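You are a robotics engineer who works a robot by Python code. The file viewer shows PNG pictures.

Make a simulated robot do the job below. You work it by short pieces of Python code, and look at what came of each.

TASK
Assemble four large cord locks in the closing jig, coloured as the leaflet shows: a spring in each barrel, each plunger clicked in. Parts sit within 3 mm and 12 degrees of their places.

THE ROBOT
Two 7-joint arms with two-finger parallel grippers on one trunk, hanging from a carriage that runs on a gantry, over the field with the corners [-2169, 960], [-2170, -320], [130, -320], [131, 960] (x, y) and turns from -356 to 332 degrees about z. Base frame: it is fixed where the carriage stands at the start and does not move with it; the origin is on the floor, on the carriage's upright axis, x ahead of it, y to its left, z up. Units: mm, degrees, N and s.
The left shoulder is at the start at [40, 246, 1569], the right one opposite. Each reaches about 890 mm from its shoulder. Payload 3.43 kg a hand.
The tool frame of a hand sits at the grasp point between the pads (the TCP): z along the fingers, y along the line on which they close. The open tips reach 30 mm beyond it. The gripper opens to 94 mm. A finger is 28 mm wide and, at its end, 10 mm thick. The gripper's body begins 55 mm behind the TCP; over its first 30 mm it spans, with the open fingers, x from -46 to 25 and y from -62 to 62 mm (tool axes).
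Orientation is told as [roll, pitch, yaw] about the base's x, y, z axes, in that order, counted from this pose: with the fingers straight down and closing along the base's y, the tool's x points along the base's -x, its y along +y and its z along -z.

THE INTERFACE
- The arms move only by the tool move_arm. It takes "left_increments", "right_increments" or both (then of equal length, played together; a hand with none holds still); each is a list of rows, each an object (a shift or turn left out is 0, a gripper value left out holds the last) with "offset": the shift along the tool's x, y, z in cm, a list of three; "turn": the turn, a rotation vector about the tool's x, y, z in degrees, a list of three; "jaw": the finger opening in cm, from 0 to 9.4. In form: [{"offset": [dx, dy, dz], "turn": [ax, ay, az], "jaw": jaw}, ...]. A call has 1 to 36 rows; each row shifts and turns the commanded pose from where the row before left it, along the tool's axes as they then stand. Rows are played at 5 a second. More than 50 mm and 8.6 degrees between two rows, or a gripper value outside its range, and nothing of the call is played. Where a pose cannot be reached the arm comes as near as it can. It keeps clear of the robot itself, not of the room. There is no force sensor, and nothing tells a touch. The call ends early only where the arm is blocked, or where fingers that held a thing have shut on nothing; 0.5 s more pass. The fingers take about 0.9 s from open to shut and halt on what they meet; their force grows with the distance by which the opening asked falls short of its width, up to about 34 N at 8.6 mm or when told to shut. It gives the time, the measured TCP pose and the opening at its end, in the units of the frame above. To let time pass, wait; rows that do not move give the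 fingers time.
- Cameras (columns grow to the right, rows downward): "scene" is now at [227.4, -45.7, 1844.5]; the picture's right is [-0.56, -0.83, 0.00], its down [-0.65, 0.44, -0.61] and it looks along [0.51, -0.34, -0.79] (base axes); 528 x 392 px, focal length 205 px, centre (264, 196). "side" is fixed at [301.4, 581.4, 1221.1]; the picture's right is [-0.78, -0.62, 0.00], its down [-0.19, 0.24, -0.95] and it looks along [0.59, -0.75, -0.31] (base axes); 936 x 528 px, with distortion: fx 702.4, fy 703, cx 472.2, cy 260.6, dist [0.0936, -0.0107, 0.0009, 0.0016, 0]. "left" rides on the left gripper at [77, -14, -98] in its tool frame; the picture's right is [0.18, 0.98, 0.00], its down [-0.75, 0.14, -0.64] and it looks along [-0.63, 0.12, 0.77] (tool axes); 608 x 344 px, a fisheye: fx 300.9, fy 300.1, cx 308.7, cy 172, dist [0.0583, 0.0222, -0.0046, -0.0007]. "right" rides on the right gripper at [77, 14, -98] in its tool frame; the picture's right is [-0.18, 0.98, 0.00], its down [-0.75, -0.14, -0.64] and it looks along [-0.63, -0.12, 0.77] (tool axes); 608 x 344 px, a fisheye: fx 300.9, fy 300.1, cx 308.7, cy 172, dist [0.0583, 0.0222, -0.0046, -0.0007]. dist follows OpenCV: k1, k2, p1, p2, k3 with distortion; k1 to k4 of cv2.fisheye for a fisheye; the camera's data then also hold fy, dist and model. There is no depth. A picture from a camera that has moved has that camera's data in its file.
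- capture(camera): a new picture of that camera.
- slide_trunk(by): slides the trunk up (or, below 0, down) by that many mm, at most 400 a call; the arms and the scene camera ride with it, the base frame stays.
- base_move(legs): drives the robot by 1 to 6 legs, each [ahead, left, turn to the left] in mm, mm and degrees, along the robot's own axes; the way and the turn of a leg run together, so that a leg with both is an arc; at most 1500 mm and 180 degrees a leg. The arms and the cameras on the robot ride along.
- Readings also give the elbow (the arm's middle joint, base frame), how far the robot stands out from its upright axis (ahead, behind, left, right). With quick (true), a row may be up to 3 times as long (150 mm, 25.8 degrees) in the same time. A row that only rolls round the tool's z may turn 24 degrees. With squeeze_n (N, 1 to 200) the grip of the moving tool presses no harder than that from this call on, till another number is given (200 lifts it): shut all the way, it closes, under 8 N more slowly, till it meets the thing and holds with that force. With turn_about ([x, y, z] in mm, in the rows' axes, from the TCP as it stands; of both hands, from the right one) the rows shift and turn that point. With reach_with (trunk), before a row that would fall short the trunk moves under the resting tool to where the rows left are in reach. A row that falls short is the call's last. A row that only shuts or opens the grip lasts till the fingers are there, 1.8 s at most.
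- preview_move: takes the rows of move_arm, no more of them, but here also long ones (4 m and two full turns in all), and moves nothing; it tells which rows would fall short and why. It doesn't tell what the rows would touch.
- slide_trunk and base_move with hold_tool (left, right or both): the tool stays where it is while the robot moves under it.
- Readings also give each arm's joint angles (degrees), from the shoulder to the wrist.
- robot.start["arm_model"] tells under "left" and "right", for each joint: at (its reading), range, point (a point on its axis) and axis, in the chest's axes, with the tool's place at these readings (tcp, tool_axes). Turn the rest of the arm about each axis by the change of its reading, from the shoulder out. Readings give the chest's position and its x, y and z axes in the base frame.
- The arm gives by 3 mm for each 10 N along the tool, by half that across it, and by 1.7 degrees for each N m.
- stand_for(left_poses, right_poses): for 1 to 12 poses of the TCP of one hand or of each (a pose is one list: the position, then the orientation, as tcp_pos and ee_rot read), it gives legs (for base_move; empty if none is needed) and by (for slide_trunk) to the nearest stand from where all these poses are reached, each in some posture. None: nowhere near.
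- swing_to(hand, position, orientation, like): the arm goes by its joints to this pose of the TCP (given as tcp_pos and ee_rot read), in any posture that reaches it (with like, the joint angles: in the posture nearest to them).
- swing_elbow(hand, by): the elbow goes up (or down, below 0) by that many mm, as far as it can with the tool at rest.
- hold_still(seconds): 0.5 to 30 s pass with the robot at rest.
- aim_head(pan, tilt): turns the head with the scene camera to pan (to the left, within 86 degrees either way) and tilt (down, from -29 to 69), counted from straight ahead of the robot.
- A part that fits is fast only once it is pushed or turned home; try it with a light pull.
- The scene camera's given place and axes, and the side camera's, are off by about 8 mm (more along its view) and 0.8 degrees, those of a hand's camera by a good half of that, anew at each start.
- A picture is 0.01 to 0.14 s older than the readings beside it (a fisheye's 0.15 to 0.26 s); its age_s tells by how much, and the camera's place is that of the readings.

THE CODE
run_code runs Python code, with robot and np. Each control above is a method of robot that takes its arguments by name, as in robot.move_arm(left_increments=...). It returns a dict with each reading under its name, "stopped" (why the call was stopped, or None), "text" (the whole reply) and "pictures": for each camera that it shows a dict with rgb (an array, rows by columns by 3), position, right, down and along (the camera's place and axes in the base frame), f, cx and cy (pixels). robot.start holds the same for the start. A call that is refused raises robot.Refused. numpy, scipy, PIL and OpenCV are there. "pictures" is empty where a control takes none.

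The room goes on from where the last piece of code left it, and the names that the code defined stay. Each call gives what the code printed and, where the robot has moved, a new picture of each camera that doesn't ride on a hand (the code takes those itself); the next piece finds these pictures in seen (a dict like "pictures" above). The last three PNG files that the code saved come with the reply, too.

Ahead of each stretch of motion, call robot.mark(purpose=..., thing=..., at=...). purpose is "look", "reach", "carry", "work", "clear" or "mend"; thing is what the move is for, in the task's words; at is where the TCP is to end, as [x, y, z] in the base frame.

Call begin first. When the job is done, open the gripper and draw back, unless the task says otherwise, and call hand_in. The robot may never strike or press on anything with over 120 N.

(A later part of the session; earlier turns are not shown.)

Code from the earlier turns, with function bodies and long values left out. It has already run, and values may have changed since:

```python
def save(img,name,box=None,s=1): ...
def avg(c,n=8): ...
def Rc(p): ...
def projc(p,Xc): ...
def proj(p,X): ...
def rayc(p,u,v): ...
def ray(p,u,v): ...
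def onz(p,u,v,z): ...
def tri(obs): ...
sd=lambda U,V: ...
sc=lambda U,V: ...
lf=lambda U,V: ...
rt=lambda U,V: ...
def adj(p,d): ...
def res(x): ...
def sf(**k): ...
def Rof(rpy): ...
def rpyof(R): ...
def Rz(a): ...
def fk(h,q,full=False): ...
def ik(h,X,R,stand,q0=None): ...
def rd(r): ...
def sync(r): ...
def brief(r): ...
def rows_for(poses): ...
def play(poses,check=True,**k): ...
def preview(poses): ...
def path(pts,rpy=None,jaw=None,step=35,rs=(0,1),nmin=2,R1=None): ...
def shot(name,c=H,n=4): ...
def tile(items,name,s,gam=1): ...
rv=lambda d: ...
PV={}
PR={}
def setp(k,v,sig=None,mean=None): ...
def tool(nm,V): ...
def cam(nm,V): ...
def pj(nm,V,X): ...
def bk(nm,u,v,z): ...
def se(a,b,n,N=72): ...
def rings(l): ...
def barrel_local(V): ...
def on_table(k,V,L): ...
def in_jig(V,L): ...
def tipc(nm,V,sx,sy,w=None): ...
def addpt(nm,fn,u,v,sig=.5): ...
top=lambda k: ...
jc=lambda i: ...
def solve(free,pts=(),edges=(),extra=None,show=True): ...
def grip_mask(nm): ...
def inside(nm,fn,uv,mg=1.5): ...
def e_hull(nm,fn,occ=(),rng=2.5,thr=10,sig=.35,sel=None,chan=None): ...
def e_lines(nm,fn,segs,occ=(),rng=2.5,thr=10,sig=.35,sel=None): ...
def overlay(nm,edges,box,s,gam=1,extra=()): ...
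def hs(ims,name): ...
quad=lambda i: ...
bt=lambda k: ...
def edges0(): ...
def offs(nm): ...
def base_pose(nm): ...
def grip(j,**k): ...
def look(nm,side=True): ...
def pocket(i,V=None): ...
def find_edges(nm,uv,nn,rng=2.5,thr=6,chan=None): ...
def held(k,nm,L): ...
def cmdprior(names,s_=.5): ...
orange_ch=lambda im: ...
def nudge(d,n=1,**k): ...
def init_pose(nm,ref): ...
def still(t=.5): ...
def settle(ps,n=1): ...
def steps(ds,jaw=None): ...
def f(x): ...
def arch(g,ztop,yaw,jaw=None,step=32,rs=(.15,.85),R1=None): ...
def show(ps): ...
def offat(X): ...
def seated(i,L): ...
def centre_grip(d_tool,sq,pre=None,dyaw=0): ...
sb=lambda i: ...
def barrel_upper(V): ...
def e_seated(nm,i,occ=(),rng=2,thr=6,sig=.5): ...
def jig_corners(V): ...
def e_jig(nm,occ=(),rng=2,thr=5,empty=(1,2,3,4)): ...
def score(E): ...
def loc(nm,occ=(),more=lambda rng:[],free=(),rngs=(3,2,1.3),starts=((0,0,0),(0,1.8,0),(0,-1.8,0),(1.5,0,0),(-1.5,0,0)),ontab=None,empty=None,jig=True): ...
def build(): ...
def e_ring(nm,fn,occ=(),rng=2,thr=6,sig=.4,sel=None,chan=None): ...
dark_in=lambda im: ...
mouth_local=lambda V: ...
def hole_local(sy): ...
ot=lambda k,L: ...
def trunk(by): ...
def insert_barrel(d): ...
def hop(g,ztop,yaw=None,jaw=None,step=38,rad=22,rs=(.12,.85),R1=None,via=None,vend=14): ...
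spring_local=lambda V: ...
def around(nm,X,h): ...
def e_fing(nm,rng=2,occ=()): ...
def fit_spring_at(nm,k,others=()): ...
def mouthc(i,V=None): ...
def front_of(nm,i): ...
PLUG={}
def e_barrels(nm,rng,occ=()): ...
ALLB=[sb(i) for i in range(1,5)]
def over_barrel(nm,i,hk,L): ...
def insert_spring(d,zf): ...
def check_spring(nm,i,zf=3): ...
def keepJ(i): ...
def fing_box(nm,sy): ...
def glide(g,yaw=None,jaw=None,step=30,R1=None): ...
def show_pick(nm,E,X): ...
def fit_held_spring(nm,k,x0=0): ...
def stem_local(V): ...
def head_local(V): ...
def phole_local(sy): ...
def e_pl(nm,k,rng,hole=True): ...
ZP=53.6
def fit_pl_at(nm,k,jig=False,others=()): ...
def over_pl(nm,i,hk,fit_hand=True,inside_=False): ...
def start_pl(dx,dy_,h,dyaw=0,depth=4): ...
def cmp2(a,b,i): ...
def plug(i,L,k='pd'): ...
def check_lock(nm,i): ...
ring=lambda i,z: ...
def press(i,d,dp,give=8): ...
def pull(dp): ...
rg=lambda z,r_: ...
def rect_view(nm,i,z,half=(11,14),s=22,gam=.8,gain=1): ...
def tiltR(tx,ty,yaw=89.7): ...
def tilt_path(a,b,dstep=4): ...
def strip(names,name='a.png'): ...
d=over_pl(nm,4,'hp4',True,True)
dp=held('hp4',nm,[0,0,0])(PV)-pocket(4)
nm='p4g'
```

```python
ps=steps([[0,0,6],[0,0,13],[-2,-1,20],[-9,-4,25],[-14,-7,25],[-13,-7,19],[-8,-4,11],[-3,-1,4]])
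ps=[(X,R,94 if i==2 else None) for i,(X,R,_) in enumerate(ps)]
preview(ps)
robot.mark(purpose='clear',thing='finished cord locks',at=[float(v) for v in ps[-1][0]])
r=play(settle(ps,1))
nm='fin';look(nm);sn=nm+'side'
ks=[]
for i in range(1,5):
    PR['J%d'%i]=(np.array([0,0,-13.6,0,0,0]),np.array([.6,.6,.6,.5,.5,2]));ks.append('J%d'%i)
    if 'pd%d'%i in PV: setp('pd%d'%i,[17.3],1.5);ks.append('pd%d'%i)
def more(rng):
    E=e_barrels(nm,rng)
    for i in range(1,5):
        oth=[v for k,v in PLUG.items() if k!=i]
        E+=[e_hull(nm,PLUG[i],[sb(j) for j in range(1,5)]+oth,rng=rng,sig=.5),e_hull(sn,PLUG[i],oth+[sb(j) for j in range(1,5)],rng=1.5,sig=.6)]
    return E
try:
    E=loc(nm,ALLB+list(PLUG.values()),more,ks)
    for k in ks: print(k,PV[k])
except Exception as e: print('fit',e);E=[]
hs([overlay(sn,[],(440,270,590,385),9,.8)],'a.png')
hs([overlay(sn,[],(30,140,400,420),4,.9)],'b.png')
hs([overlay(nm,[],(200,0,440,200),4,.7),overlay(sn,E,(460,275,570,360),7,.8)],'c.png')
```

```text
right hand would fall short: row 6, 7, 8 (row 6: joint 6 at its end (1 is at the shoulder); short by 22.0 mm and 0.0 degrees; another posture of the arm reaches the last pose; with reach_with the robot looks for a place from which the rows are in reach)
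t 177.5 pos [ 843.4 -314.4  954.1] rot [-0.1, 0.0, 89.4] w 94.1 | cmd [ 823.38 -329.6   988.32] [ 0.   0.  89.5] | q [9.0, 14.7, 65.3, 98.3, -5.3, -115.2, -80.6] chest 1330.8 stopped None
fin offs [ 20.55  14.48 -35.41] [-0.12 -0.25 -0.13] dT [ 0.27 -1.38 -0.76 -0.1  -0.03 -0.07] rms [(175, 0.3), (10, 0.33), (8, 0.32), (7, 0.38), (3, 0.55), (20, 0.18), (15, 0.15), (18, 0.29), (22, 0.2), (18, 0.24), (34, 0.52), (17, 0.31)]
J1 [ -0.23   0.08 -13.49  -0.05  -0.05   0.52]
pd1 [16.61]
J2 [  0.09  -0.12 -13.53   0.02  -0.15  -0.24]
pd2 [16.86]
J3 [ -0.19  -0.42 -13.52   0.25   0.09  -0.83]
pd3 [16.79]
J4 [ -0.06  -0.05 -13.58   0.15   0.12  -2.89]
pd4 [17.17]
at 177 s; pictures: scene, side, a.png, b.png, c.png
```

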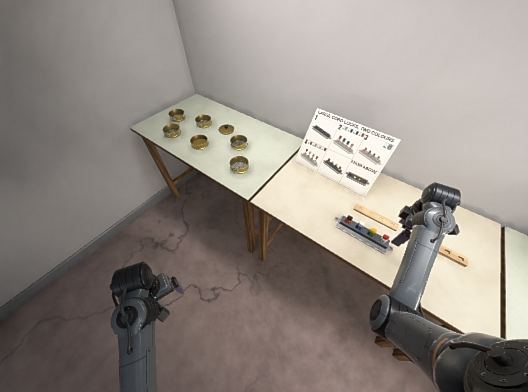

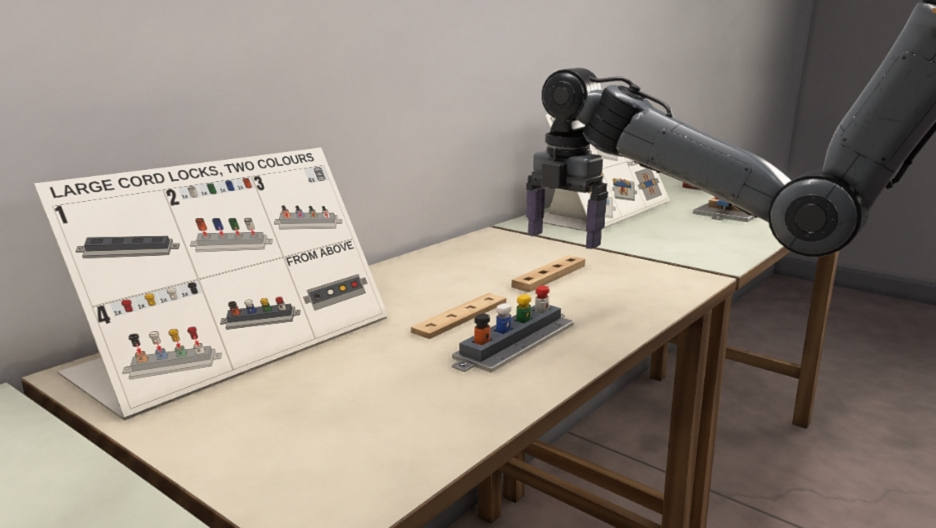

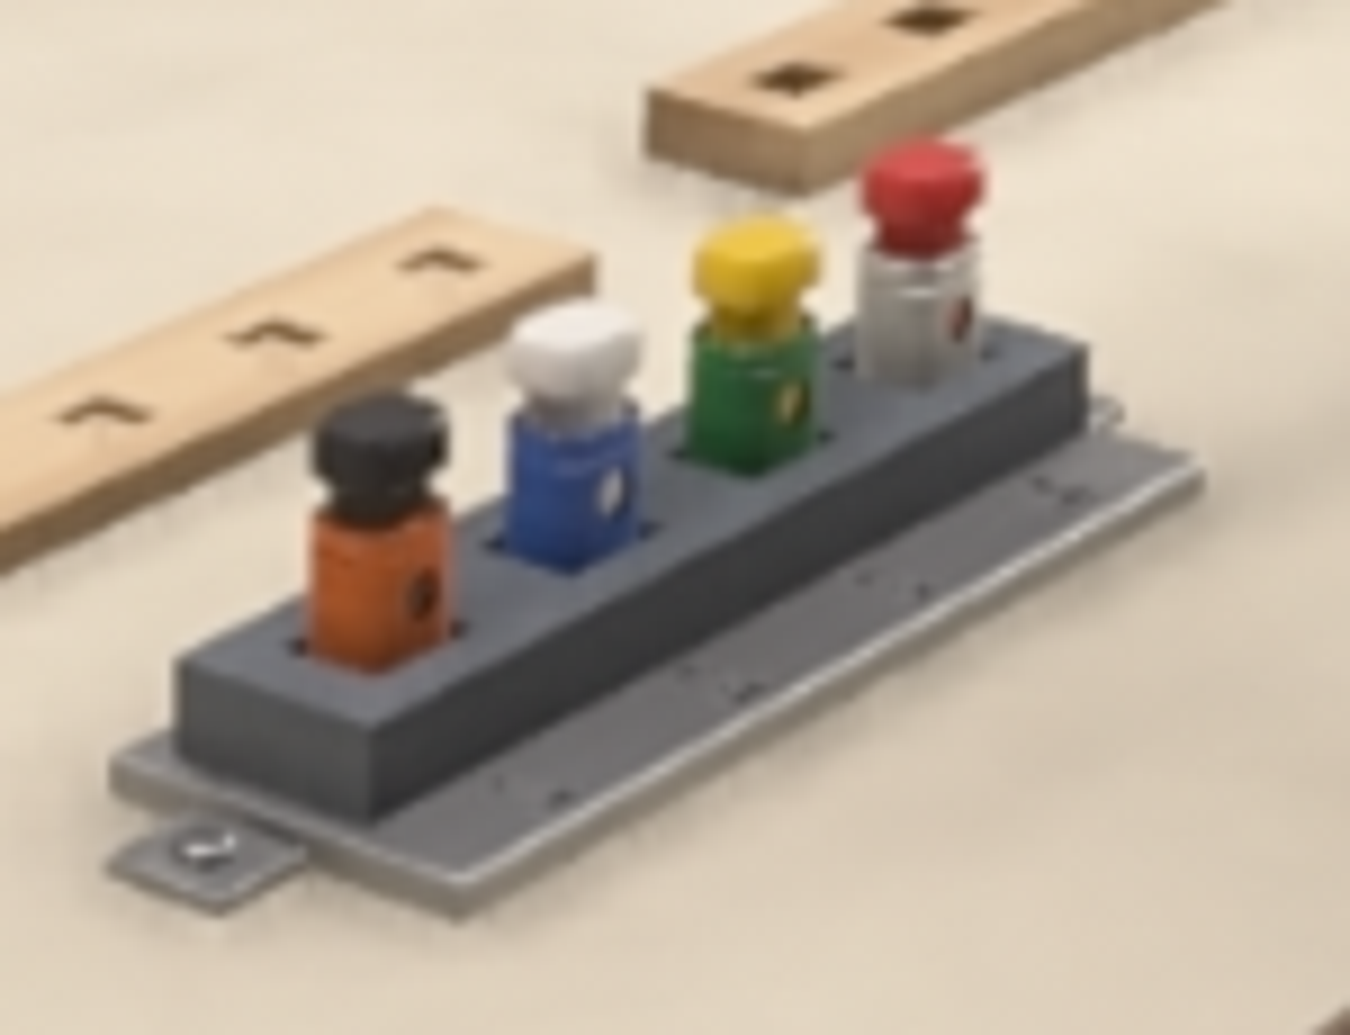

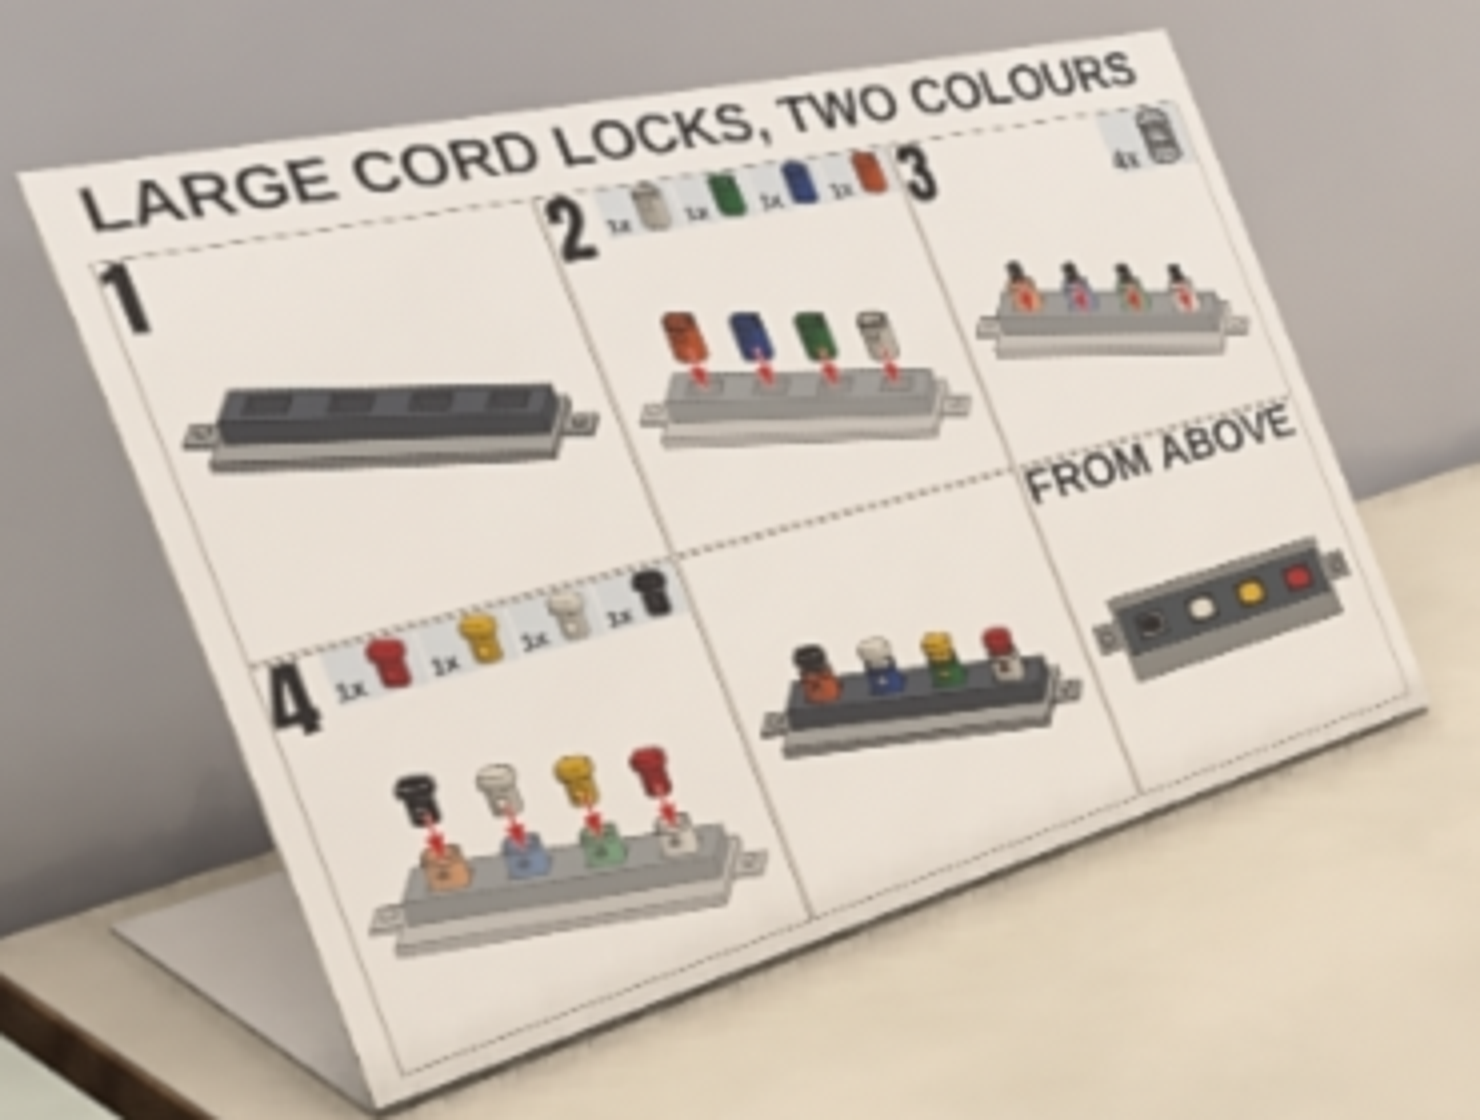

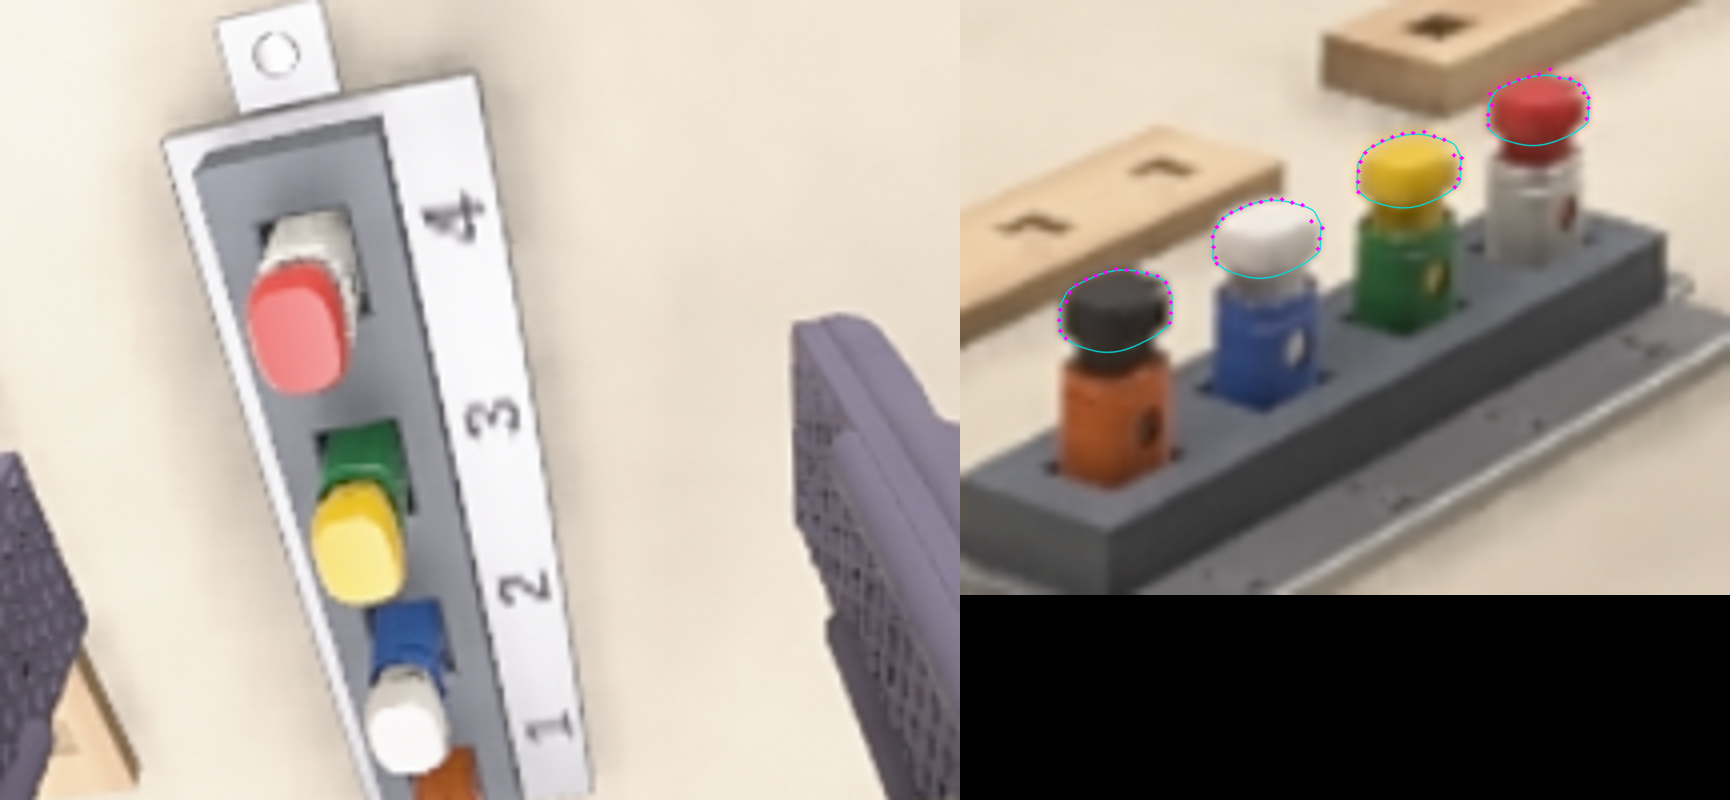

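Request:
hand_in()

```text
Handed in.
```

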